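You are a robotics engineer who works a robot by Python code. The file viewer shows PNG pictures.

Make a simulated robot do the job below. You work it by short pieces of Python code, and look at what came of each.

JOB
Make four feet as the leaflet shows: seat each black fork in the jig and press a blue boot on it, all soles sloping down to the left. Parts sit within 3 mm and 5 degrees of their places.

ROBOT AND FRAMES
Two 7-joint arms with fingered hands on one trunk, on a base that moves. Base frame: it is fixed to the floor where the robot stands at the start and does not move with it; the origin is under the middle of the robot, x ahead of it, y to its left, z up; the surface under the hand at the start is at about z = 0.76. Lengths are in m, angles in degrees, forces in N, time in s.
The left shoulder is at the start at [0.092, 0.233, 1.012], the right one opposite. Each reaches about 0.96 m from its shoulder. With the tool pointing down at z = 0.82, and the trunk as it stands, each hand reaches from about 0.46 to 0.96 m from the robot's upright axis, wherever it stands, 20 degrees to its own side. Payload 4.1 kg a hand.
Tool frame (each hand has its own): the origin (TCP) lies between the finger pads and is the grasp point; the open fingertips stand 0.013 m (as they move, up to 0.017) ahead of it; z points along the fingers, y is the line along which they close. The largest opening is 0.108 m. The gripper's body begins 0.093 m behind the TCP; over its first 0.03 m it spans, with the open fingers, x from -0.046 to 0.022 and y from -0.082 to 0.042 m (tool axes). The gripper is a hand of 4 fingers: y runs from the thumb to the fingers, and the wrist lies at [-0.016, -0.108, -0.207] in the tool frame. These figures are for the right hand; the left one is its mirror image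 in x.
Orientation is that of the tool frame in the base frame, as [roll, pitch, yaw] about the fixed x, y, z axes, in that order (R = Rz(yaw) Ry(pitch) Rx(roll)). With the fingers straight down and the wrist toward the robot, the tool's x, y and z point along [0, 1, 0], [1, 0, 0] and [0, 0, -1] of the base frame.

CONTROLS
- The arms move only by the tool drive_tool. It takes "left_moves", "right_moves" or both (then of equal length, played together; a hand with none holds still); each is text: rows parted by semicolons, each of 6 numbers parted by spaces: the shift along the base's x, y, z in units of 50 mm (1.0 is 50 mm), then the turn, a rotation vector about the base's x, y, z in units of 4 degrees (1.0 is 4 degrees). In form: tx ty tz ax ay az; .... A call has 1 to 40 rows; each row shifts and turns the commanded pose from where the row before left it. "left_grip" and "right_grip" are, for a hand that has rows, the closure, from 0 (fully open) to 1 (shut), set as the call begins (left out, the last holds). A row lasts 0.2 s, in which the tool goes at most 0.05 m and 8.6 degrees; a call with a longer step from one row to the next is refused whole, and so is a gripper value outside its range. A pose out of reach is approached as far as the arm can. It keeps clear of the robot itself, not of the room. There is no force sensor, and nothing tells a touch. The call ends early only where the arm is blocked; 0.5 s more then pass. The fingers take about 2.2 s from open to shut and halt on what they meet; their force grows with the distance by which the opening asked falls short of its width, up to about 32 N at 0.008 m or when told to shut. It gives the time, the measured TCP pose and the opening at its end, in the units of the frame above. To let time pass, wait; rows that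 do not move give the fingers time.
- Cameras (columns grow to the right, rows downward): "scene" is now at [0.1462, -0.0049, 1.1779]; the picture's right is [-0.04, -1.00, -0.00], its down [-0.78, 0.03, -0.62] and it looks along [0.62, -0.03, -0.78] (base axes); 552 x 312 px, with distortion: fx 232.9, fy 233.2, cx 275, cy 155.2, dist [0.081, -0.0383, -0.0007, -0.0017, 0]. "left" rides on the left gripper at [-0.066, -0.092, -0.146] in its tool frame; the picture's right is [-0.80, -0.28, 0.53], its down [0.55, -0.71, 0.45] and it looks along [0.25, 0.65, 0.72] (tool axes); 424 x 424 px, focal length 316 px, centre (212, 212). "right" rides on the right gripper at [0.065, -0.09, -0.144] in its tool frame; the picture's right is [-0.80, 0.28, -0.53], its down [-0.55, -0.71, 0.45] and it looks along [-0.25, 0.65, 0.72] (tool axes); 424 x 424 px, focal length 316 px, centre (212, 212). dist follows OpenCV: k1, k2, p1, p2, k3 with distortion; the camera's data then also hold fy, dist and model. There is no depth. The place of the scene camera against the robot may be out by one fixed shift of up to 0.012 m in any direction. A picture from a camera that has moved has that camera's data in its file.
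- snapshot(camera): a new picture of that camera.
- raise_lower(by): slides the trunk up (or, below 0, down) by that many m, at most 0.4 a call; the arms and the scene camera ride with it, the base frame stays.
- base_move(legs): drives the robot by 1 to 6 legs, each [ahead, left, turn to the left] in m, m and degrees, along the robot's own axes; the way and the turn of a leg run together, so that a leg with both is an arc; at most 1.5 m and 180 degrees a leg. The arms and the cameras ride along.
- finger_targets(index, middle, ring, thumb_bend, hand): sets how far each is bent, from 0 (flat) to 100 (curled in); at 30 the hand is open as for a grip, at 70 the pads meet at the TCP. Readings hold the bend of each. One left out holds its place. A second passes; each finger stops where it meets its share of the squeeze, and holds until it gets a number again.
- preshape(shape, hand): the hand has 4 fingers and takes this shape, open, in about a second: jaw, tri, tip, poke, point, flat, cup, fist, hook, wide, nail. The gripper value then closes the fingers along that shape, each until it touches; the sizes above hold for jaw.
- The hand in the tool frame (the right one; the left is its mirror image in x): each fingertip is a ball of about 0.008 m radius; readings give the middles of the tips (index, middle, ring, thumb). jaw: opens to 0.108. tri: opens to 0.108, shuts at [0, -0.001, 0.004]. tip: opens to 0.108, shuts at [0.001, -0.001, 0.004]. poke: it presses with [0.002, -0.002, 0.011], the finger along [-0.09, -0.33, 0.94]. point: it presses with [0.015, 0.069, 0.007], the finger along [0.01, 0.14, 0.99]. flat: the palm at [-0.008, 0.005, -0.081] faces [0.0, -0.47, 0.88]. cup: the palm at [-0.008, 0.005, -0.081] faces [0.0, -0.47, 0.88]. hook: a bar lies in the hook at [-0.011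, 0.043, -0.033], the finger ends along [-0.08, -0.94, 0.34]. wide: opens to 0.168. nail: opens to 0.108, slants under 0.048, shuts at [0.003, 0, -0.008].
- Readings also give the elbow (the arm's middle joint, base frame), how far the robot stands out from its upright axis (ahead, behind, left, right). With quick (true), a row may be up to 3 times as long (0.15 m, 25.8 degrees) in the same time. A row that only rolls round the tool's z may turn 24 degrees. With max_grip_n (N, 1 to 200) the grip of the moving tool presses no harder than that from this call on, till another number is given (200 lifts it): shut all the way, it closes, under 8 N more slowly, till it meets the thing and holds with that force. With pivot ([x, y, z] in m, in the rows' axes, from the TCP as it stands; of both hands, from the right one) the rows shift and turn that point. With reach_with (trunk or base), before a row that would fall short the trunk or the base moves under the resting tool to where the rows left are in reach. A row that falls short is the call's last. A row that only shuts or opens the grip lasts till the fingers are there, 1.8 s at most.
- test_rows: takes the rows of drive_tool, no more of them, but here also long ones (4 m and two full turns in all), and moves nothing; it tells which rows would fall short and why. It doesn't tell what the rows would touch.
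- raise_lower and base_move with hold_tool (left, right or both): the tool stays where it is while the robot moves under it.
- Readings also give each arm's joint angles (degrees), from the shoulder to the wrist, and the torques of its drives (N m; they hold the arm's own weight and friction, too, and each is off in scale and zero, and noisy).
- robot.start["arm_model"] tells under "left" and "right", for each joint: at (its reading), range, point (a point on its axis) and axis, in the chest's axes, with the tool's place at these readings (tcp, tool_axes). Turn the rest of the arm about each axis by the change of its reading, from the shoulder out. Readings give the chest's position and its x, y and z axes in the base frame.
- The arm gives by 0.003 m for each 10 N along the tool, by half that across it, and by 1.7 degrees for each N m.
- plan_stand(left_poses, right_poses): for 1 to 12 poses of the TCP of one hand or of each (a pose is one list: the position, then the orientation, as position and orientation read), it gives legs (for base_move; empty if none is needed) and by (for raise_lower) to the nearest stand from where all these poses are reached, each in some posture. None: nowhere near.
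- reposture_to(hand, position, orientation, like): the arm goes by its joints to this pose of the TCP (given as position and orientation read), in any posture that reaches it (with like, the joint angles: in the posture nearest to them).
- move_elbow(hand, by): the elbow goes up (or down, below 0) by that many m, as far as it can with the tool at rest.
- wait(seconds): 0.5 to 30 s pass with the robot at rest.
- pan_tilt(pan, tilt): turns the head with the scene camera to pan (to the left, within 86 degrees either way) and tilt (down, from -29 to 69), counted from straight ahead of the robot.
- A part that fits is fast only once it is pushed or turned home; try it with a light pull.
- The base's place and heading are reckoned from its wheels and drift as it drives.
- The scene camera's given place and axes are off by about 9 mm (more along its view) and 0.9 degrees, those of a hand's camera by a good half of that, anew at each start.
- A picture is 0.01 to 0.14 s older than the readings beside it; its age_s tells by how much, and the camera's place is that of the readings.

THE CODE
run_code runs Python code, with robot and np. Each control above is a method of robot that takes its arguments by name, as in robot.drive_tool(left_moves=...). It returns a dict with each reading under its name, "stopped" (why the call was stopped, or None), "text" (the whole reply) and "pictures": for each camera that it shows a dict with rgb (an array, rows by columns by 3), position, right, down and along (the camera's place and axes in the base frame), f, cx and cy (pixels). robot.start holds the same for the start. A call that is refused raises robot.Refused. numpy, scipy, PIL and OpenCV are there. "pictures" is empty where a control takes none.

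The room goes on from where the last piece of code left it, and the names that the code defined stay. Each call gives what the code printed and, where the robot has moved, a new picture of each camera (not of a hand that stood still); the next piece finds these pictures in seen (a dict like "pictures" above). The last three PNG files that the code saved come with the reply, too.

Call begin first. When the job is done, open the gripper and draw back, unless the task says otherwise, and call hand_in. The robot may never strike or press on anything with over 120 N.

Request:
begin()

```text
The code runs in /workdir/runs/start0.
t: 0.0
left_position: [0.6601, 0.1336, 1.058]
left_orientation: [-179.9, 0.1, 90.1]
left_width: 0.1076
left_shape: jaw
left_bend: [30.0, 30.0, 30.0, 30.0]
left_fingertips: [[-0.0085, 0.0615, 0.0041], [0.0105, 0.0612, 0.0034], [0.0279, 0.0624, -0.0005], [0.0077, -0.061, 0.002]]
left_joint angles: [84.3, 45.9, -37.9, 107.0, 65.1, -110.8, 65.0]
left_joint torques: [17.89, 7.24, 5.4, 0.41, -1.95, 0.27, 0.69]
left_elbow: [0.4345, 0.3962, 1.0546]
right_position: [0.5021, -0.2504, 1.069]
right_orientation: [-179.8, 0.1, 89.9]
right_width: 0.1077
right_shape: jaw
right_bend: [30.0, 30.0, 30.0, 30.0]
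right_fingertips: [[0.0092, 0.0614, 0.004], [-0.0104, 0.0612, 0.0042], [-0.0281, 0.0623, -0.0005], [-0.0073, -0.061, 0.0017]]
right_joint angles: [82.3, 75.0, -28.9, 111.1, -94.5, 106.8, -128.2]
right_joint torques: [15.98, 6.35, 8.0, -2.34, 0.06, -0.59, -0.19]
right_elbow: [0.31, -0.5365, 1.1005]
trunk travel left (down, up): [-0.5, 0.44]
robot x, y, heading: [0.0039, 0.002, 0.2]
stands out: [0.743, 0.289, 0.473, 0.618]
chest position: [0.0044, -0.0005, 0.9935]
chest axes: [[1.0, 0.0, -0.0042], [0.0, 1.0, 0.0007], [0.0042, -0.0007, 1.0]]
head pan, tilt: [-2.5, 51.3]
at 0 s; pictures: scene, right, left
```

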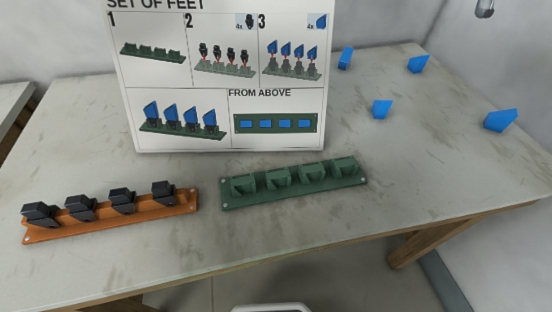

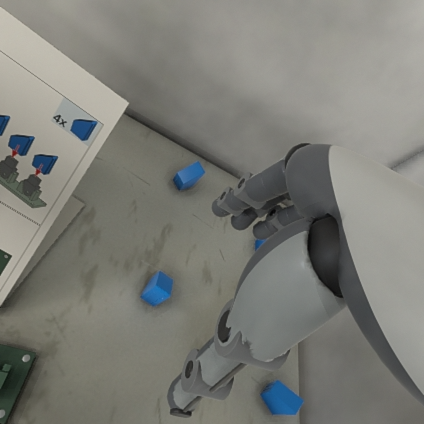

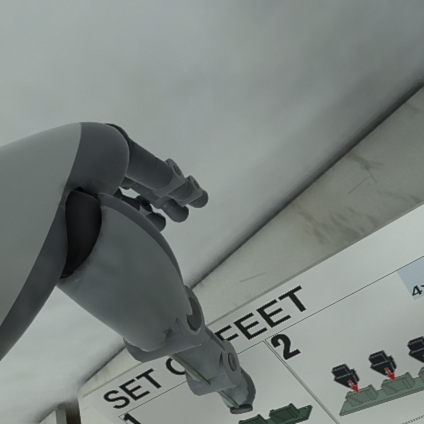

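```python
import numpy as np, cv2
from PIL import Image
print(robot.start.keys())
for k,p in robot.start['pictures'].items():
    print(k,{a:(b if a!='rgb' else b.shape) for a,b in p.items()})
print(robot.start['arm_model'])
def save(img,name,scale=3,box=None):
    if box: img=img[box[1]:box[3],box[0]:box[2]]
    im=cv2.resize(img,None,fx=scale,fy=scale,interpolation=cv2.INTER_CUBIC)
    Image.fromarray(im).save(name)
s=robot.start['pictures']['scene']['rgb']
save(s,'a.png',5,(100,0,350,160))
save(s,'b.png',4,(0,140,390,260))
save(s,'c.png',5,(320,30,552,150))
```

```text
dict_keys(['stopped', 'text', 't', 'left_position', 'left_orientation', 'left_width', 'left_shape', 'left_bend', 'left_fingertips', 'left_joint angles', 'left_joint torques', 'left_elbow', 'right_position', 'right_orientation', 'right_width', 'right_shape', 'right_bend', 'right_fingertips', 'right_joint angles', 'right_joint torques', 'right_elbow', 'trunk travel left (down, up)', 'robot x, y, heading', 'stands out', 'chest position', 'chest axes', 'head pan, tilt', 'pictures', 'arm_model'])
scene {'position': array([ 0.1462, -0.0049,  1.1779]), 'right': array([-4.41e-02, -9.99e-01, -5.00e-04]), 'down': array([-0.7821,  0.0349, -0.6221]), 'along': array([ 0.6215, -0.027 , -0.7829]), 'f': 232.9, 'cx': 275.0, 'cy': 155.2, 'fy': 233.2, 'dist': array([ 0.081 , -0.0383, -0.0007, -0.0017,  0.    ]), 'model': 'radial', 'age_s': 0.13, 'rgb': (312, 552, 3)}
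right {'position': array([ 0.4123, -0.187 ,  1.2154]), 'right': array([ 0.2844, -0.7984,  0.5307]), 'down': array([-0.7062, -0.5488, -0.4472]), 'along': array([ 0.6482, -0.2477, -0.72  ]), 'f': 315.5, 'cx': 212.0, 'cy': 212.0, 'age_s': 0.13, 'rgb': (424, 424, 3)}
left {'position': array([0.5695, 0.0684, 1.2044]), 'right': array([-0.283 , -0.7981, -0.5319]), 'down': array([-0.7066,  0.5485, -0.4471]), 'along': array([ 0.6486,  0.2493, -0.7191]), 'f': 315.5, 'cx': 212.0, 'cy': 212.0, 'age_s': 0.134, 'rgb': (424, 424, 3)}
{'left': {'at': [84.35, 45.92, -37.85, 106.98, 65.11, -110.81, 64.99], 'range': [[-66.0, 170.0], [-23.0, 147.0], [-147.0, 147.0], [2.0, 144.0], [-164.0, 164.0], [-115.0, 115.0], [-172.0, 172.0]], 'point': [[0.0658, 0.1664, 0.0005], [0.0874, 0.2342, 0.0192], [0.1876, 0.2899, 0.0265], [0.433, 0.3966, 0.0612], [0.4731, 0.3149, 0.1235], [0.5421, 0.1525, 0.2768], [0.5755, 0.1525, 0.2331]], 'axis': [[0.0012, -0.9555, -0.2949], [0.0946, -0.2934, 0.9513], [-0.8723, -0.4849, -0.0629], [0.3207, -0.4705, -0.8221], [-0.0983, 0.8467, -0.5229], [-0.7196, -0.4234, -0.5504], [-0.6077, 0.0004, 0.7942]], 'slides': [False, False, False, False, False, False, False], 'tcp': [0.6518, 0.1362, 0.0706], 'tool_axes': [[-0.0003, 1.0, -0.0007], [1.0, 0.0003, 0.0073], [0.0073, -0.0007, -1.0]]}, 'right': {'at': [82.28, 75.03, -28.91, 111.11, -94.49, 106.79, -128.2], 'range': [[-66.0, 170.0], [-23.0, 147.0], [-147.0, 147.0], [2.0, 144.0], [-164.0, 164.0], [-115.0, 115.0], [-172.0, 172.0]], 'point': [[0.0658, -0.165, 0.0007], [0.0873, -0.233, 0.0188], [0.1478, -0.3283, 0.04], [0.3054, -0.5353, 0.1117], [0.358, -0.4747, 0.1872], [0.3837, -0.2655, 0.2882], [0.4171, -0.2655, 0.2445]], 'axis': [[-0.0012, -0.9551, 0.2962], [-0.1303, -0.2935, -0.947], [0.5267, -0.8298, 0.1847], [-0.6723, -0.2737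, 0.6878], [0.2956, 0.7526, 0.5884], [-0.624, 0.6185, -0.4776], [0.6072, -0.0011, -0.7946]], 'slides': [False, False, False, False, False, False, False], 'tcp': [0.4933, -0.2495, 0.082], 'tool_axes': [[0.0007, 1.0, -0.0008], [1.0, -0.0007, 0.0067], [0.0067, -0.0008, -1.0]]}}
at 0 s; pictures: a.png, b.png, c.png
```

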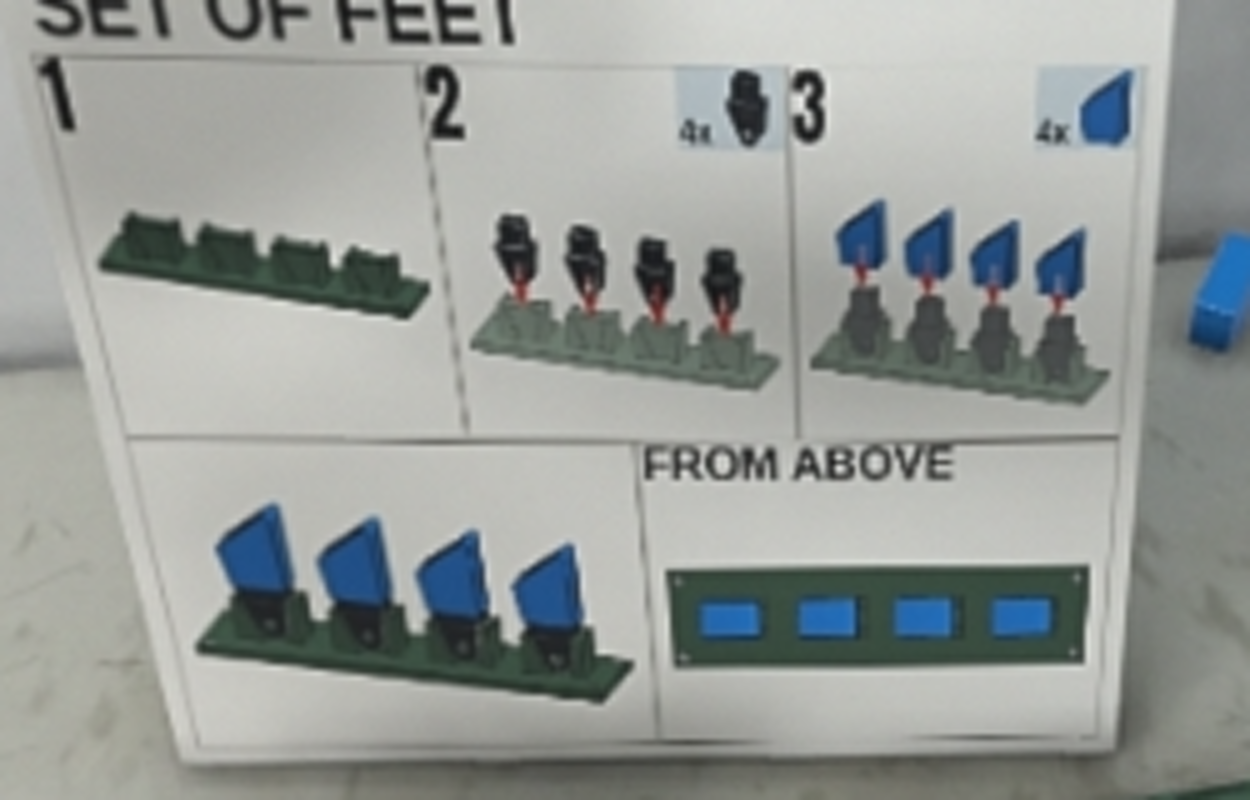

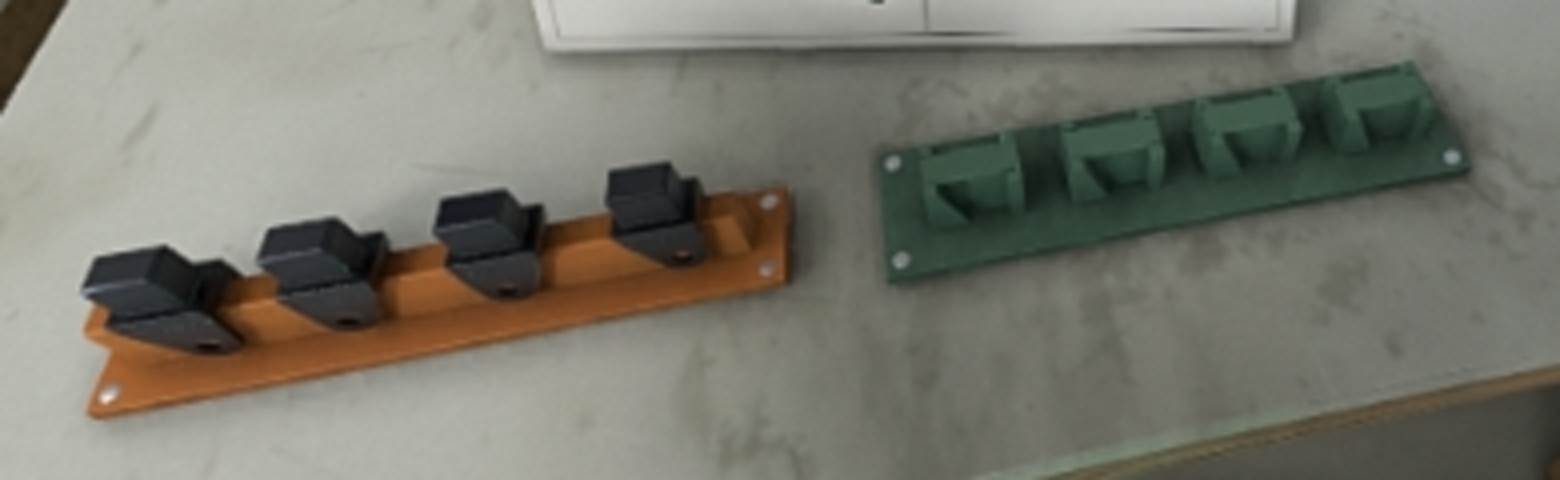

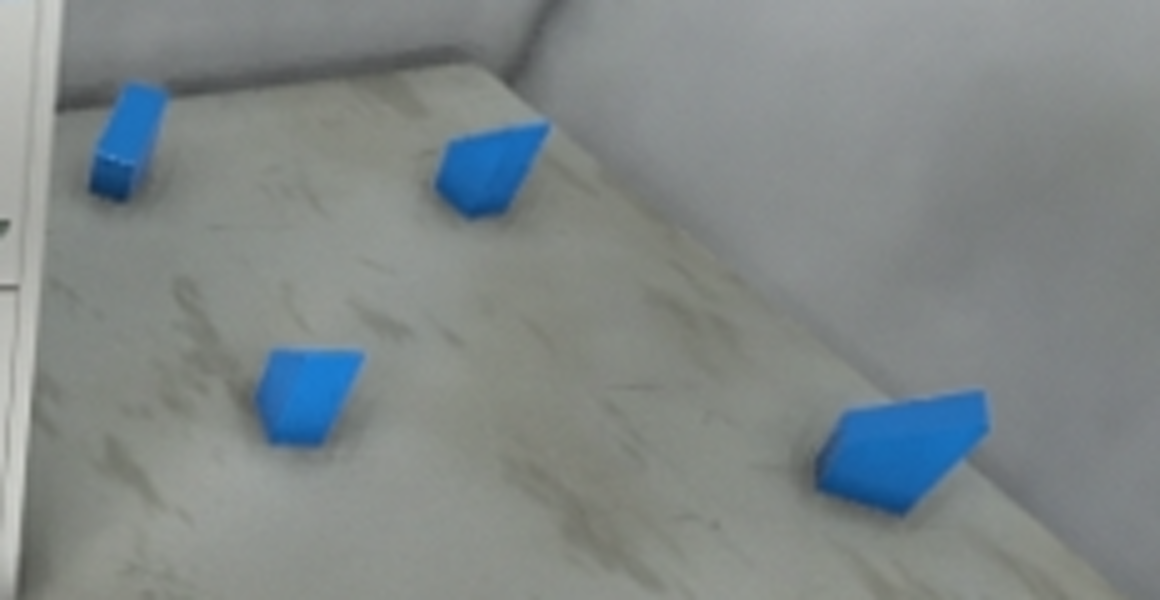

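```python
from scipy.spatial.transform import Rotation as Rot
np.set_printoptions(precision=4,suppress=True,linewidth=160)
def camK(p):
    return np.array([[p['f'],0,p['cx']],[0,p.get('fy',p['f']),p['cy']],[0,0,1.]])
def camR(p):
    return np.array([p['right'],p['down'],p['along']],float).T
def ray(p,u,v):
    if 'dist' in p and p['dist'] is not None:
        x=cv2.undistortPoints(np.array([[[u,v]]],float),camK(p),np.array(p['dist'],float))[0,0]
    else:
        x=[(u-p['cx'])/p['f'],(v-p['cy'])/p['f']]
    d=camR(p)@np.array([x[0],x[1],1.]); return d/np.linalg.norm(d)
def onz(p,u,v,z):
    d=ray(p,u,v); o=np.array(p['position']); return o+d*(z-o[2])/d[2]
def proj(p,P):
    P=np.atleast_2d(P); q=(P-p['position'])@camR(p)
    if 'dist' in p and p['dist'] is not None:
        return cv2.projectPoints(q,np.zeros(3),np.zeros(3),camK(p),np.array(p['dist'],float))[0][:,0]
    return np.c_[q[:,0]/q[:,2]*p['f']+p['cx'],q[:,1]/q[:,2]*p['f']+p['cy']]
S0=robot.start['pictures']['scene']
for n,(u,v) in dict(jigBL=(223,180.5),jigFL=(225,205),jigFR=(363,179),rackBR=(192,190),rackFR=(192,207),rackFL=(27,239),leafL=(136,153),leafR=(324,150),b1=(343,68),b2=(416,71),b3=(380,116),b4=(493,130),edge1=(250,258),edge2=(550,197),edge3=(60,308),corner=(415,43),redge=(552,150),bl=(35,82)).items():
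    print(n,onz(S0,u,v,0.76))
r=robot.pan_tilt(pan=0,tilt=25)
print(r['text'])
```

```text
jigBL [0.4151 0.0927 0.76  ]
jigFL [0.3587 0.0833 0.76  ]
jigFR [ 0.406  -0.2012  0.76  ]
rackBR [0.3955 0.1527 0.76  ]
rackFR [0.3579 0.1459 0.76  ]
rackFL [0.3126 0.4147 0.76  ]
leafL [0.498  0.2929 0.76  ]
leafR [ 0.4883 -0.1339  0.76  ]
b1 [ 0.8226 -0.2519  0.76  ]
b2 [ 0.7897 -0.4697  0.76  ]
b3 [ 0.5955 -0.2979  0.76  ]
b4 [ 0.5314 -0.5472  0.76  ]
edge1 [0.2597 0.0322 0.76  ]
edge2 [ 0.3501 -0.5495  0.76  ]
edge3 [0.2064 0.3071 0.76  ]
corner [ 0.9595 -0.5352  0.76  ]
redge [ 0.4645 -0.6429  0.76  ]
bl [0.7762 0.657  0.76  ]
t: 1.3
left_position: [0.6604, 0.1339, 1.0581]
left_orientation: [-179.9, 0.0, 90.1]
left_width: 0.1076
left_shape: jaw
left_bend: [30.0, 30.0, 30.0, 30.0]
left_fingertips: [[-0.0085, 0.0615, 0.0041], [0.0105, 0.0612, 0.0034], [0.0279, 0.0624, -0.0005], [0.0077, -0.061, 0.002]]
left_joint angles: [84.4, 45.9, -37.9, 106.9, 65.1, -110.8, 64.9]
left_joint torques: [17.68, 7.74, 5.21, 0.1, -1.95, 0.2, 0.56]
left_elbow: [0.4345, 0.3962, 1.0546]
right_position: [0.5023, -0.2501, 1.0691]
right_orientation: [-179.7, 0.0, 89.9]
right_width: 0.1077
right_shape: jaw
right_bend: [30.0, 30.0, 30.0, 30.0]
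right_fingertips: [[0.0092, 0.0614, 0.004], [-0.0104, 0.0612, 0.0042], [-0.0281, 0.0623, -0.0005], [-0.0073, -0.061, 0.0017]]
right_joint angles: [82.3, 75.0, -28.9, 111.0, -94.5, 106.8, -128.2]
right_joint torques: [15.84, 6.67, 7.8, -2.57, 0.08, -0.58, -0.18]
right_elbow: [0.31, -0.5365, 1.1005]
trunk travel left (down, up): [-0.5, 0.44]
robot x, y, heading: [0.0039, 0.002, 0.2]
stands out: [0.743, 0.289, 0.473, 0.618]
chest position: [0.0044, -0.0005, 0.9935]
chest axes: [[1.0, 0.0, -0.0042], [0.0, 1.0, 0.0007], [0.0042, -0.0007, 1.0]]
head pan, tilt: [0.0, 24.9]
at 1 s; pictures: scene
```

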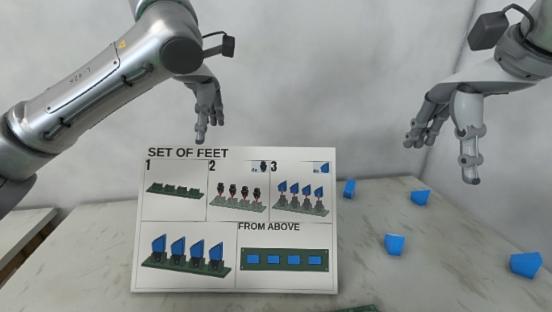

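```python
ims=[]
for pan,tilt in [(-60,40),(60,40),(-85,20),(0,69)]:
    r=robot.pan_tilt(pan=pan,tilt=tilt); p=r['pictures']['scene']; ims.append(p)
    print(p['position'])
Image.fromarray(np.vstack([np.hstack([ims[0]['rgb'],ims[1]['rgb']]),np.hstack([ims[2]['rgb'],ims[3]['rgb']])])).save('a.png')
look=ims
```

```text
Traceback (most recent call last):
  File "code3", line 4, in <module>
    r=robot.pan_tilt(pan=pan,tilt=tilt); p=r['pictures']['scene']; ims.append(p)
                                           ~~~~~~~~~~~~~^^^^^^^^^
KeyError: 'scene'
at 3 s; pictures: scene
```

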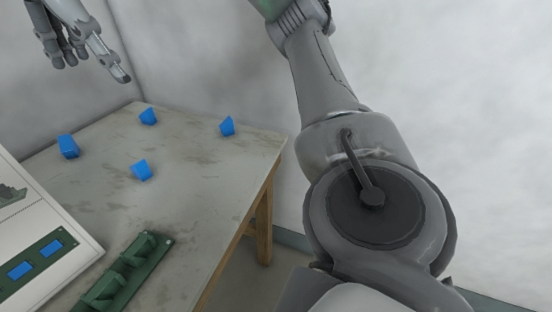

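```python
def snap(c):
    return robot.snapshot(camera=c)['pictures'][c]
ims=[snap('scene')]
for pan,tilt in [(60,40),(-40,55),(0,69)]:
    r=robot.pan_tilt(pan=pan,tilt=tilt); p=snap('scene'); ims.append(p)
    print(p['position'])
Image.fromarray(np.vstack([np.hstack([ims[0]['rgb'],ims[1]['rgb']]),np.hstack([ims[2]['rgb'],ims[3]['rgb']])])).save('a.png')
look=ims
print(onz(ims[0],287,136,0.76),onz(ims[0],136,101,0.76),onz(ims[0],320,262,0),onz(ims[0],540,310,0))
```

```text
[0.1069 0.0893 1.1974]
[ 0.121  -0.0563  1.1721]
[ 0.1199 -0.0009  1.1541]
[ 0.3786 -0.6437  0.76  ] [ 0.9881 -0.5527  0.76  ] [ 0.1895 -0.7051  0.    ] [-0.7311 -0.993   0.    ]
at 9 s; pictures: scene, a.png
```

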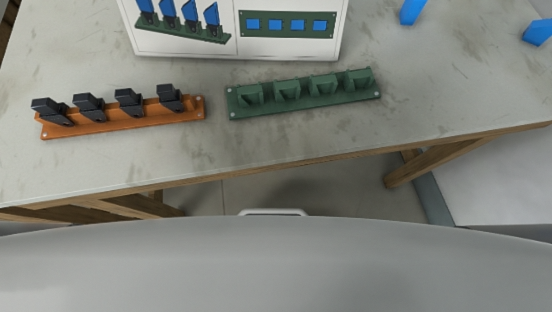

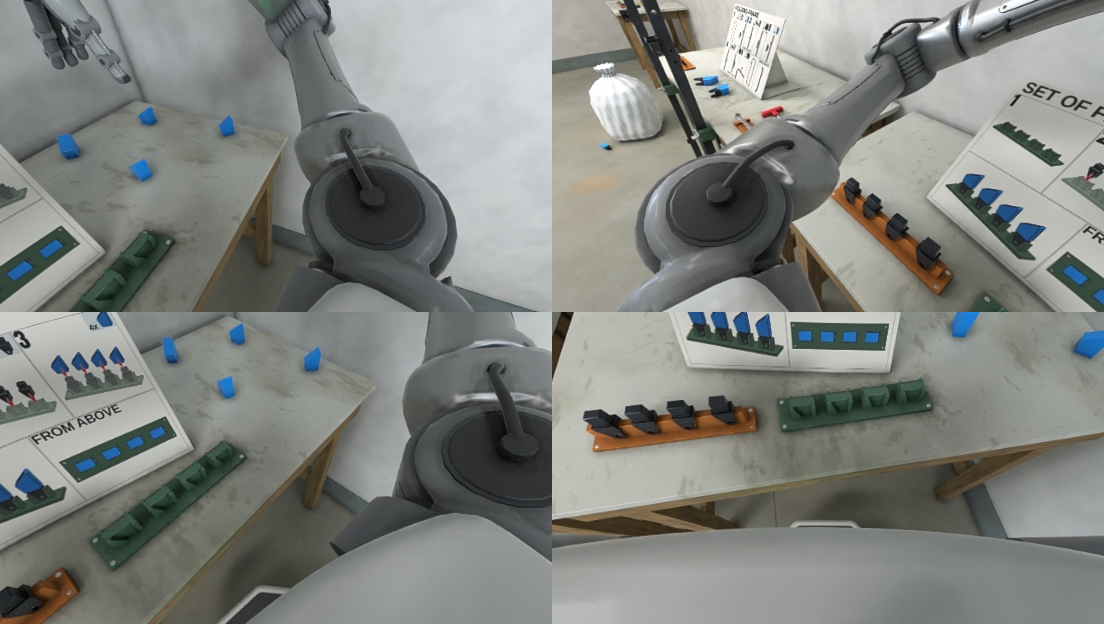

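```python
st={}
def upd(r):
    for k,v in r.items():
        if k not in('pictures','text'): st[k]=v
    if r.get('stopped'): print('STOPPED:',r['stopped'])
    return r
def pose(h):
    return np.array(st[h+'_position'],float), Rot.from_euler('xyz',st[h+'_orientation'],degrees=True).as_matrix()
def show(h=None):
    for hh in ([h] if h else ['left','right']):
        print(hh,st[hh+'_position'],st[hh+'_orientation'],'w',st[hh+'_width'],'q',st[hh+'_joint angles'],'elb',st[hh+'_elbow'])
    print('base',st['robot x, y, heading'],'chest',st['chest position'],'out',st['stands out'],'t',st['t'])
upd(robot.raise_lower(by=0.08)); show()
upd(robot.base_move(legs=[[-0.13,-0.01,0],[0,0,9]])); show()
upd(robot.pan_tilt(pan=0,tilt=42))
```

```text
left [0.6611, 0.1349, 1.1372] [-179.9, 0.0, 90.1] w 0.1076 q [84.1, 45.8, -37.8, 107.0, 64.9, -110.9, 64.9] elb [0.4372, 0.3949, 1.1332]
right [0.5042, -0.2527, 1.1475] [-179.7, 0.0, 89.8] w 0.1077 q [82.0, 75.1, -28.9, 111.2, -94.5, 106.6, -128.2] elb [0.3095, -0.5343, 1.1814]
base [0.0039, 0.002, 0.2] chest [0.0043, -0.001, 1.0743] out [0.743, 0.289, 0.473, 0.619] t 10.6
left [0.4997, 0.2282, 1.138] [-179.9, -0.1, 99.2] w 0.1076 q [84.2, 45.9, -37.7, 107.1, 65.0, -111.0, 65.0] elb [0.2379, 0.4467, 1.1317]
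right [0.4048, -0.1768, 1.1516] [-179.9, -0.2, 99.1] w 0.1077 q [82.2, 75.1, -28.9, 111.2, -94.4, 106.8, -128.2] elb [0.2625, -0.4916, 1.182]
base [-0.1347, -0.013, 9.2] chest [-0.1277, -0.0096, 1.0735] out [0.742, 0.289, 0.474, 0.618] t 12.9
at 14 s; pictures: scene, right, left
```

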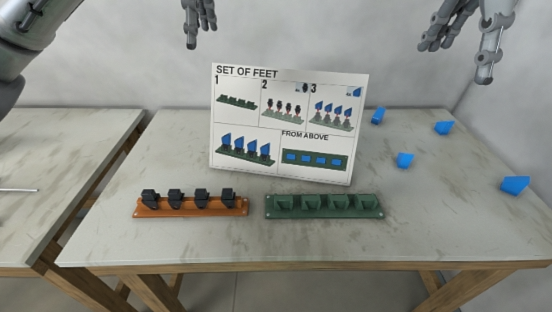

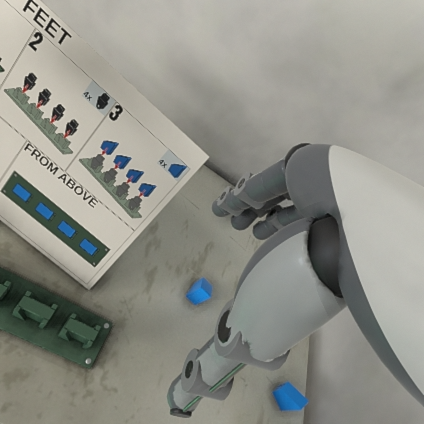

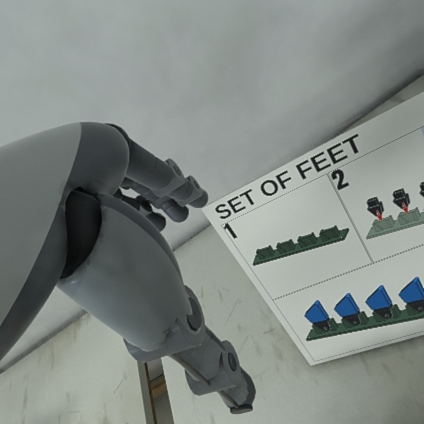

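```python
def Rz(a): return Rot.from_euler('z',a,degrees=True).as_matrix()
def Rx(a): return Rot.from_euler('x',a,degrees=True).as_matrix()
def Ry(a): return Rot.from_euler('y',a,degrees=True).as_matrix()
R0=np.array([[0,1,0],[1,0,0],[0,0,-1.]]).T
def Rdown(yaw,tilt=0,side=0):
    # yaw: heading of tool y; tilt>0: fingers point forward
    return Rz(yaw)@Ry(-tilt)@Rx(side)@R0
def eul(R): return list(Rot.from_matrix(R).as_euler('xyz',degrees=True))
def rows_between(p0,R0_,p1,R1,step=0.03,astep=6.,n=None):
    dp=np.array(p1)-p0; rv=Rot.from_matrix(R1@R0_.T).as_rotvec(degrees=True)
    if n is None: n=max(1,int(np.ceil(np.linalg.norm(dp)/step)),int(np.ceil(np.linalg.norm(rv)/astep)))
    return [np.r_[dp/n/0.05,rv/n/4.]]*n
def txt(rows): return '; '.join(' '.join('%.5f'%x for x in r) for r in rows)
def path_rows(h,wps,step=0.03,astep=6.,start=None):
    p,R=start if start is not None else pose(h); rows=[]
    for (p1,R1) in wps:
        if R1 is None: R1=R
        rows+=rows_between(p,R,p1,R1,step,astep); p,R=np.array(p1,float),R1
    return rows
def test(h,wps):
    rows=path_rows(h,wps,0.045,8)
    if len(rows)>40: rows=path_rows(h,wps,0.2,30)
    r=robot.test_rows(**{h+'_moves':txt(rows)}); print(r['text']); return r
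CAM={}
for h in ['left','right']:
    p=robot.start['pictures'][h]; P=np.array(robot.start[h+'_position']); R=Rot.from_euler('xyz',robot.start[h+'_orientation'],degrees=True).as_matrix()
    CAM[h]=(R.T@(p['position']-P),R.T@camR(p)); print(CAM[h])
def look_pos(h,target,uv,dist,R):
    t,Rc=CAM[h]; d=np.array([(uv[0]-212)/315.5,(uv[1]-212)/315.5,1]); d/=np.linalg.norm(d)
    return np.array(target)-R@(t+Rc@d*dist)
S1=seen['scene']
for n,(u,v) in dict(jigBL=(268,198),jigFL=(268,214.5),jigFR=(380,214.5),rackFR=(245,212),rackFL=(135,213),leafL=(209,168),leafR=(349,186)).items():
    print(n,onz(S1,u,v,0.765))
pl=look_pos('left',[0.36,0.24,0.79],(300,230),0.24,Rdown(9)); print(pl)
pr=look_pos('right',[0.41,-0.1,0.78],(120,230),0.24,Rdown(9)); print(pr)
test('left',[(pl,Rdown(9))]); test('right',[(pr,Rdown(9))])
```

```text
(array([-0.0653, -0.091 , -0.1461]), array([[-0.7967,  0.5505,  0.2494],
       [-0.2835, -0.7049,  0.6503],
       [ 0.5338,  0.4474,  0.7175]]))
(array([ 0.063 , -0.0904, -0.1462]), array([[-0.7988, -0.5493, -0.2453],
       [ 0.2839, -0.7037,  0.6511],
       [-0.5303,  0.4506,  0.7182]]))
jigBL [0.4048 0.0939 0.765 ]
jigFL [0.3544 0.0846 0.765 ]
jigFR [ 0.4004 -0.1924  0.765 ]
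rackFR [0.3526 0.1439 0.765 ]
rackFL [0.3103 0.4135 0.765 ]
leafL [0.4882 0.2914 0.765 ]
leafR [ 0.4824 -0.1239  0.765 ]
[0.3207 0.2862 0.8498]
[ 0.3876 -0.1571  0.8405]
left hand would fall short: row 7, 8 (row 7: joint 4, 6 at its end (1 is at the shoulder); short by 0.011 m and 0.0 degrees; another posture of the arm reaches the last pose; with reach_with the robot looks for a place from which the rows are in reach)
left fingertips at the last pose, as now bent (base frame): [[0.382, 0.288, 0.845], [0.38, 0.307, 0.845], [0.377, 0.325, 0.849], [0.259, 0.285, 0.847]]
every row is in reach
right fingertips at the last pose, as now bent (base frame): [[0.445, -0.139, 0.837], [0.449, -0.157, 0.837], [0.452, -0.175, 0.841], [0.327, -0.174, 0.838]]
at 14 s; pictures: scene
```

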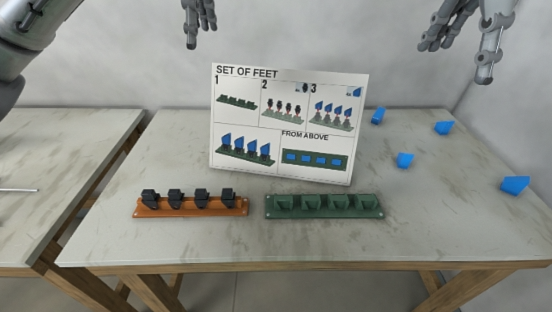

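```python
AM=robot.start['arm_model']
def fk_chest(h,q,full=False):
    m=AM[h]; T=np.eye(4); pts=[];axs=[]
    for i in range(7):
        a=np.array(m['axis'][i]); a=a/np.linalg.norm(a); p=np.array(m['point'][i])
        pts.append(T[:3,:3]@p+T[:3,3]); axs.append(T[:3,:3]@a)
        R=Rot.from_rotvec(a*np.radians(q[i]-m['at'][i])).as_matrix()
        M=np.eye(4); M[:3,:3]=R; M[:3,3]=p-R@p; T=T@M
    P=T[:3,:3]@np.array(m['tcp'])+T[:3,3]; R=T[:3,:3]@np.array(m['tool_axes']).T
    return (P,R,np.array(pts),np.array(axs)) if full else (P,R)
def chest():
    return np.array(st['chest position']),np.array(st['chest axes']).T
def fk(h,q,ch=None):
    c,Rc=ch or chest(); P,R,pts,_=fk_chest(h,q,True); return Rc@P+c,Rc@R,pts@Rc.T+c
for h in ['left','right']:
    P,R,pts=fk(h,st[h+'_joint angles']); print(P,eul(R),pose(h)[0],pts[3])
from scipy.optimize import least_squares
def ik(h,P,R,q0,ch=None,margin=4,w=1e-4):
    c,Rc=ch or chest(); Pc=Rc.T@(np.array(P)-c); Rt=Rc.T@R; rg=np.array(AM[h]['range'])
    q0=np.clip(q0,rg[:,0]+margin+.01,rg[:,1]-margin-.01)
    def f(q):
        p,r=fk_chest(h,q); return np.r_[p-Pc,0.2*Rot.from_matrix(r@Rt.T).as_rotvec(),w*np.radians(q-q0)]
    s=least_squares(f,q0,bounds=(rg[:,0]+margin,rg[:,1]-margin),x_scale=50,max_nfev=60)
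    return s.x,np.linalg.norm(s.fun[:6])
def drive(h,rows,grip=None,**kw):
    r=None
    for i in range(0,len(rows),40):
        a={h+'_moves':txt(rows[i:i+40])}
        if grip is not None: a[h+'_grip']=grip
        r=upd(robot.drive_tool(**a,**kw))
        if r.get('stopped'): break
    return r
def go(h,wps,step=0.03,astep=6.,grip=None,**kw):
    r=drive(h,path_rows(h,wps,step,astep),grip,**kw)
    p,R=pose(h); Rt=[w[1] for w in wps if w[1] is not None]
    print(h,'at',p,'err mm',np.round((p-wps[-1][0])*1000,1),'rot err',np.round(Rot.from_matrix(R@Rt[-1].T).as_rotvec(degrees=True),2) if Rt else '','w',st[h+'_width'],'q',st[h+'_joint angles'])
    return r
r=go('right',[([0.3876,-0.1571,0.87],Rdown(9))]); show()
print(r['text'])
```

```text
[0.4946 0.2294 1.1409] [np.float64(179.87530879711915), np.float64(-0.07514702078214275), np.float64(99.25562915452097)] [0.4993 0.2276 1.1397] [0.2373 0.4507 1.1323]
[ 0.3991 -0.1782  1.1526] [np.float64(179.95212511802288), np.float64(0.050571384625879866), np.float64(99.13074186755354)] [ 0.4051 -0.1773  1.1514] [ 0.2594 -0.4902  1.1834]
right at [ 0.3869 -0.1552  0.8703] err mm [-0.7  1.9  0.3] rot err [0.18 0.13 0.1 ] w 0.1077 q [53.5, 72.8, -42.3, 134.2, -122.4, 86.0, -110.4]
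left [0.4993, 0.2276, 1.1398] [-179.9, -0.1, 99.2] w 0.1076 q [83.5, 45.9, -37.9, 107.7, 64.6, -110.6, 65.2] elb [0.237, 0.4506, 1.1341]
right [0.3869, -0.1552, 0.8703] [-179.9, -0.2, 99.1] w 0.1077 q [53.5, 72.8, -42.3, 134.2, -122.4, 86.0, -110.4] elb [0.2454, -0.5189, 1.0642]
base [-0.1347, -0.013, 9.1] chest [-0.1266, -0.0105, 1.0799] out [0.743, 0.289, 0.475, 0.635] t 17.3
t: 17.3
left_position: [0.4993, 0.2276, 1.1398]
left_orientation: [-179.9, -0.1, 99.2]
left_width: 0.1076
left_shape: jaw
left_bend: [30.0, 30.0, 30.0, 30.0]
left_fingertips: [[-0.0085, 0.0615, 0.0041], [0.0105, 0.0612, 0.0034], [0.0279, 0.0624, -0.0005], [0.0077, -0.061, 0.002]]
left_joint angles: [83.5, 45.9, -37.9, 107.7, 64.6, -110.6, 65.2]
left_joint torques: [17.53, 7.61, 5.83, 0.3, -1.94, 0.21, 0.57]
left_elbow: [0.237, 0.4506, 1.1341]
right_position: [0.3869, -0.1552, 0.8703]
right_orientation: [-179.9, -0.2, 99.1]
right_width: 0.1077
right_shape: jaw
right_bend: [30.0, 30.0, 30.0, 30.0]
right_fingertips: [[0.0092, 0.0614, 0.004], [-0.0104, 0.0612, 0.0042], [-0.0281, 0.0623, -0.0005], [-0.0073, -0.061, 0.0017]]
right_joint angles: [53.5, 72.8, -42.3, 134.2, -122.4, 86.0, -110.4]
right_joint torques: [15.26, 9.92, 9.14, 0.77, 0.13, -0.3, -0.17]
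right_elbow: [0.2454, -0.5189, 1.0642]
right joints allow a turn about the tool's z of: [300.0, -40.0]
trunk travel left (down, up): [-0.581, 0.359]
robot x, y, heading: [-0.1347, -0.013, 9.1]
stands out: [0.743, 0.289, 0.475, 0.635]
chest position: [-0.1266, -0.0105, 1.0799]
chest axes: [[0.9873, 0.159, -0.0041], [-0.159, 0.9873, 0.0007], [0.0041, 0.0, 1.0]]
head pan, tilt: [-0.1, 42.1]
at 17 s; pictures: scene, right
```

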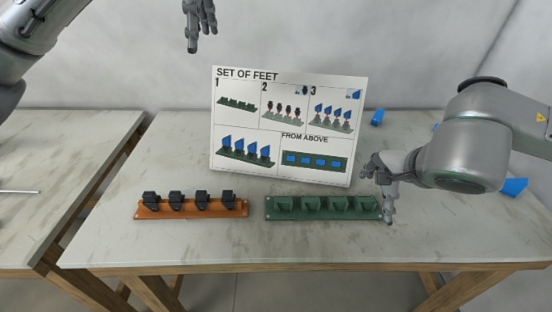

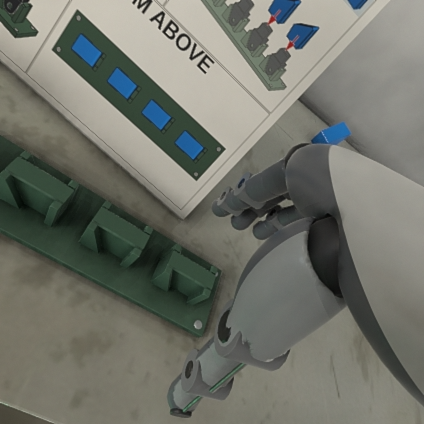

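```python
LOG=[]
def keep(p,tag=''):
    p=dict(p); p['tag']=tag; LOG.append(p); return p
def virt(p,target,fov_m,size=(900,600),up=(0,0,1)):
    o=np.array(p['position']); a=np.array(target)-o; d=np.linalg.norm(a); a=a/d
    r=np.cross(a,up); r/=np.linalg.norm(r); dn=np.cross(a,r)
    return dict(position=o,right=r,down=dn,along=a,f=size[0]*d/fov_m,cx=size[0]/2,cy=size[1]/2,size=size)
def warp(p,v,gain=1.,gamma=1.):
    W,H=v['size']; u,w=np.meshgrid(np.arange(W),np.arange(H))
    d=np.stack([(u-v['cx'])/v['f'],(w-v['cy'])/v['f'],np.ones_like(u,float)],-1).reshape(-1,3)@camR(v).T
    uv=proj(p,d+p['position']).reshape(H,W,2).astype(np.float32)
    im=cv2.remap(p['rgb'],uv[...,0],uv[...,1],cv2.INTER_CUBIC)
    return np.clip(255*gain*(im/255.)**gamma,0,255).astype(np.uint8)
def view(p,target,fov_m,name=None,size=(1100,700),gamma=0.7,gain=1.):
    v=virt(p,target,fov_m,size); im=warp(p,v,gain,gamma); v['rgb']=im
    if name: Image.fromarray(im).save(name)
    return v
J1=keep(seen['right'],'jig1')
v=view(J1,[0.41,-0.09,0.78],0.24,'a.png')
save(J1['rgb'],'b.png',4,(30,0,330,200))
```

```text
at 17 s; pictures: a.png, b.png
```

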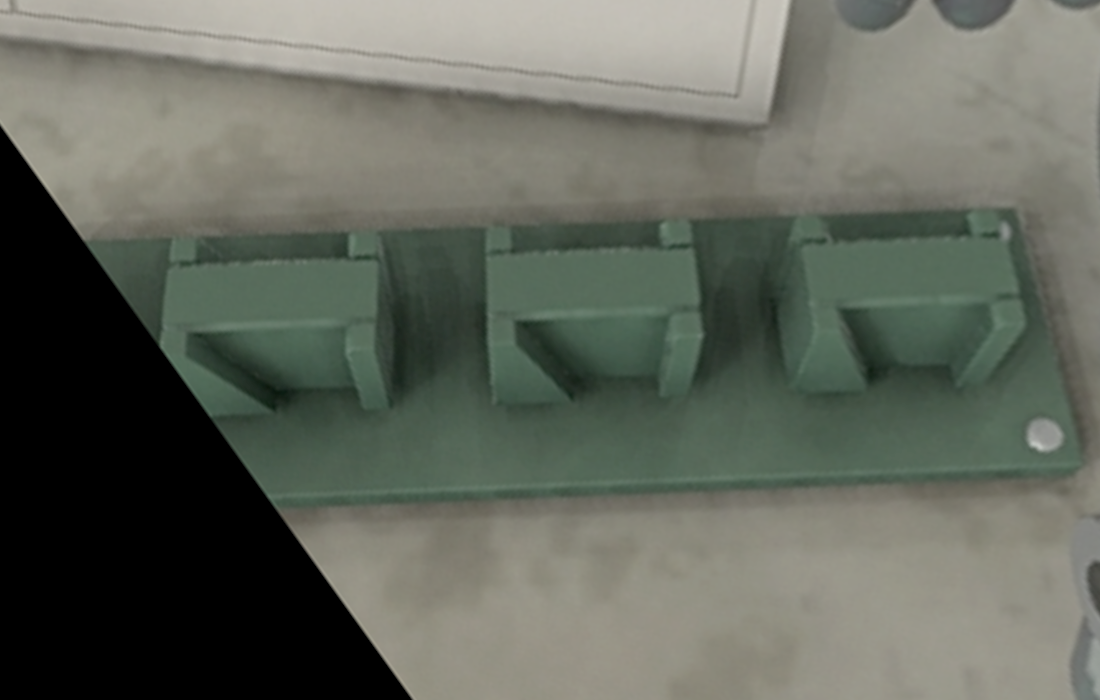

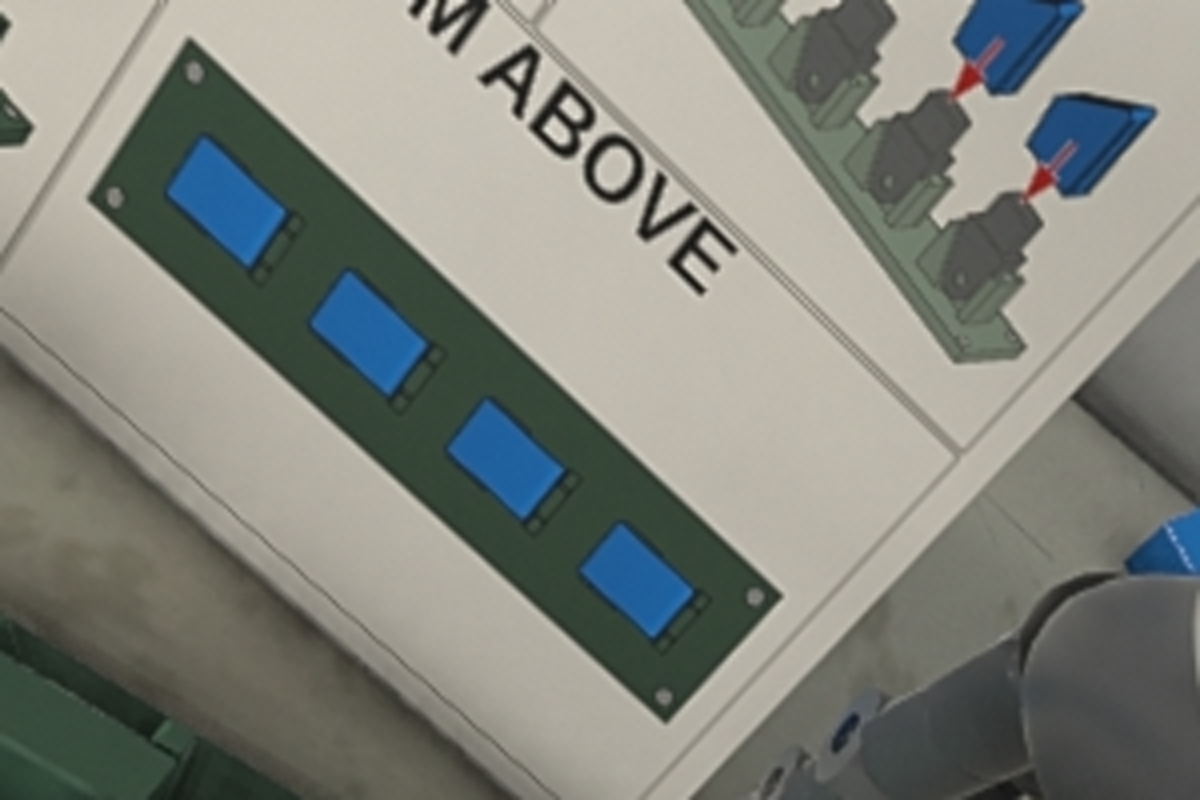

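```python
TH=9.2
O=np.array([0.405,-0.055,0.]); RT=Rz(TH)
def toT(P): return (np.array(P)-O)@RT
def frT(P): return np.array(P)@RT.T+O
for u,v_ in [(413,183),(430,224)]:
    print('wall',toT(onz(look[3],u,v_,0)))
print('wall',toT(onz(look[0],272,243,0)),toT(onz(look[0],305,254,0)))
print('base',toT([-0.1347,-0.013,0]))
def chest_at(tx,ty,z,yaw=0):
    return frT([tx+0.008,ty,z]),Rz(TH+yaw)
qL=st['left_joint angles']; qR=st['right_joint angles']
for tx in [-0.53,-0.58,-0.63]:
  for cz in [1.0,1.08,1.16]:
    ch=chest_at(tx,0.127,cz); out=[]
    for h,q0,pts in [('left',qL,[(0,0.45),(0,0.24),(0,0.1),(0,-0.1)]),('right',qR,[(0,0.1),(0,-0.1),(0.15,-0.27),(0.38,-0.26),(0.315,-0.47),(0.05,-0.5)])]:
        for x,y in pts:
            q,e=ik(h,frT([x,y,0.81]),Rdown(TH),q0,ch)
            rg=np.array(AM[h]['range']); m=np.minimum(q-rg[:,0],rg[:,1]-q)
            out.append('%d/%d'%(e*1000,m.min()))
    print(tx,cz,out)
```

```text
wall [-0.0899 -0.6263  0.    ]
wall [-0.2873 -0.6287  0.    ]
wall [-0.0499 -0.6147  0.    ] [-0.2344 -0.6199  0.    ]
base [-0.526   0.1277  0.    ]
-0.53 1.0 ['0/4', '3/4', '0/4', '0/24', '0/17', '0/17', '0/16', '37/4', '74/4', '40/4']
-0.53 1.08 ['0/5', '0/6', '0/7', '0/21', '0/27', '0/17', '0/14', '38/4', '73/4', '35/4']
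-0.53 1.16 ['0/12', '0/13', '0/13', '0/22', '0/17', '0/21', '0/19', '44/4', '76/4', '32/4']
-0.58 1.0 ['0/10', '0/11', '0/8', '0/27', '0/22', '0/26', '0/10', '62/4', '91/4', '44/4']
-0.58 1.08 ['0/13', '0/15', '0/12', '0/25', '0/24', '0/27', '0/10', '64/4', '91/4', '39/4']
-0.58 1.16 ['0/19', '0/21', '0/19', '0/23', '0/18', '0/24', '0/11', '72/4', '96/4', '37/4']
-0.63 1.0 ['0/20', '0/16', '0/13', '0/28', '0/24', '0/34', '0/4', '91/4', '112/4', '49/4']
-0.63 1.08 ['0/22', '0/22', '0/19', '0/26', '0/27', '0/36', '0/4', '95/4', '114/4', '45/4']
-0.63 1.16 ['0/28', '0/29', '0/25', '0/22', '0/24', '0/27', '0/4', '105/4', '121/4', '44/4']
at 17 s; pictures: none, as the robot has not moved
```

```python
upd(robot.raise_lower(by=0.04))
upd(robot.base_move(legs=[[-0.055,0,0]])); show()
print(toT(st['robot x, y, heading']))
pl=frT([-0.06,0.36,0.87])
test('left',[(frT([-0.02,0.33,1.05]),Rdown(TH)),(pl,Rdown(TH))])
r=go('left',[(frT([-0.02,0.33,1.05]),Rdown(TH)),(pl,Rdown(TH))])
F1=keep(snap('left'),'forks1')
v=view(F1,frT([0,0.30,0.79]),0.24,'a.png')
```

```text
left [0.4458, 0.2185, 1.178] [-179.8, -0.1, 99.2] w 0.1079 q [83.6, 46.0, -38.1, 107.6, 64.7, -110.5, 65.2] elb [0.1806, 0.4439, 1.1726]
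right [0.3313, -0.1659, 0.91] [-179.8, -0.2, 99.1] w 0.1077 q [53.5, 72.9, -42.2, 134.1, -122.3, 85.9, -110.5] elb [0.1864, -0.5298, 1.1046]
base [-0.1882, -0.021, 9.2] chest [-0.1806, -0.0194, 1.1203] out [0.744, 0.289, 0.475, 0.635] t 20.0
[-0.5801  0.1284  9.2   ]
every row is in reach
left fingertips at the last pose, as now bent (base frame): [[0.347, 0.293, 0.867], [0.345, 0.312, 0.867], [0.342, 0.329, 0.871], [0.224, 0.289, 0.869]]
left at [0.2866 0.2924 0.8699] err mm [-1.6  1.6 -0.1] rot err [ 0.03 -0.2   0.1 ] w 0.1079 q [35.3, 62.7, -45.4, 144.3, 34.2, -92.1, 75.5]
at 24 s; pictures: scene, right, left, a.png
```

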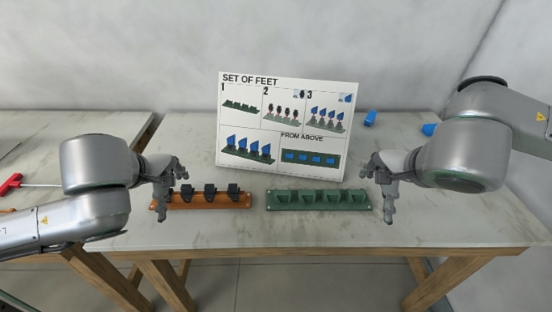

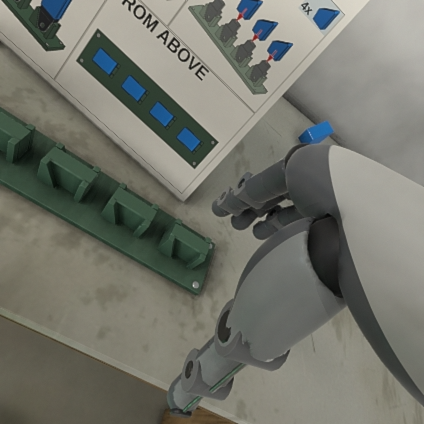

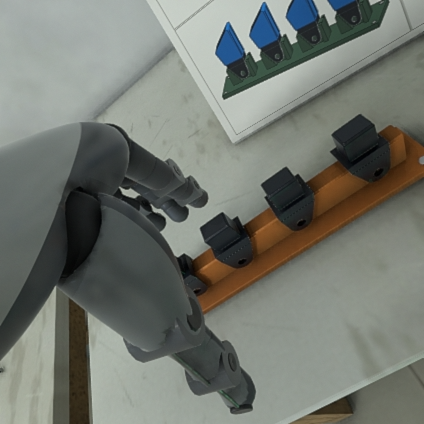

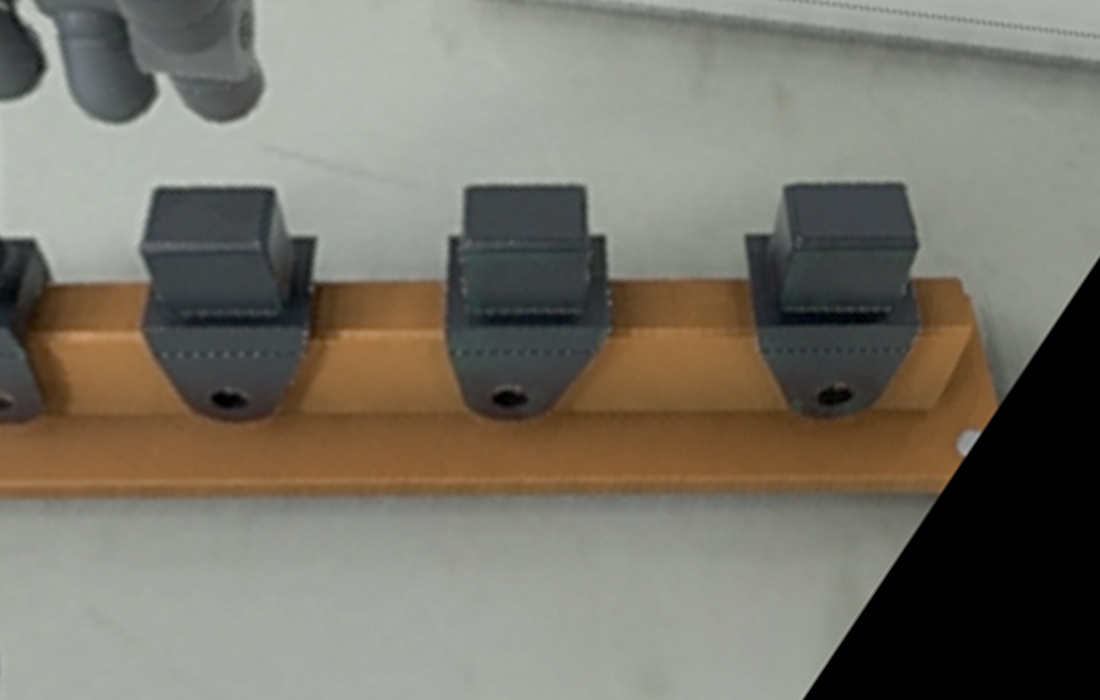

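```python
def rect(p,org,ex,ey,w,h,res=0.0002,gamma=0.7,name=None,grid=None):
    W,H=int(w/res),int(h/res); u,v=np.meshgrid(np.arange(W),np.arange(H))
    P=np.array(org)+(u.reshape(-1,1)-W/2)*res*np.array(ex)+(v.reshape(-1,1)-H/2)*res*np.array(ey)
    uv=proj(p,P).reshape(H,W,2).astype(np.float32)
    im=cv2.remap(p['rgb'],uv[...,0],uv[...,1],cv2.INTER_CUBIC); im=(255*(im/255.)**gamma).astype(np.uint8)
    if name: Image.fromarray(im).save(name)
    return im
EX,EY,EZ=RT[:,0],RT[:,1],np.array([0,0,1.])
im=rect(F1,frT([-0.02,0.32,0.79]),-EY,-EZ,0.26,0.1,gamma=0.5,name='a.png')
v=view(F1,onz(F1,290,30,0.82),0.2,'b.png',gamma=0.6)
```

```text
at 24 s; pictures: a.png, b.png
```

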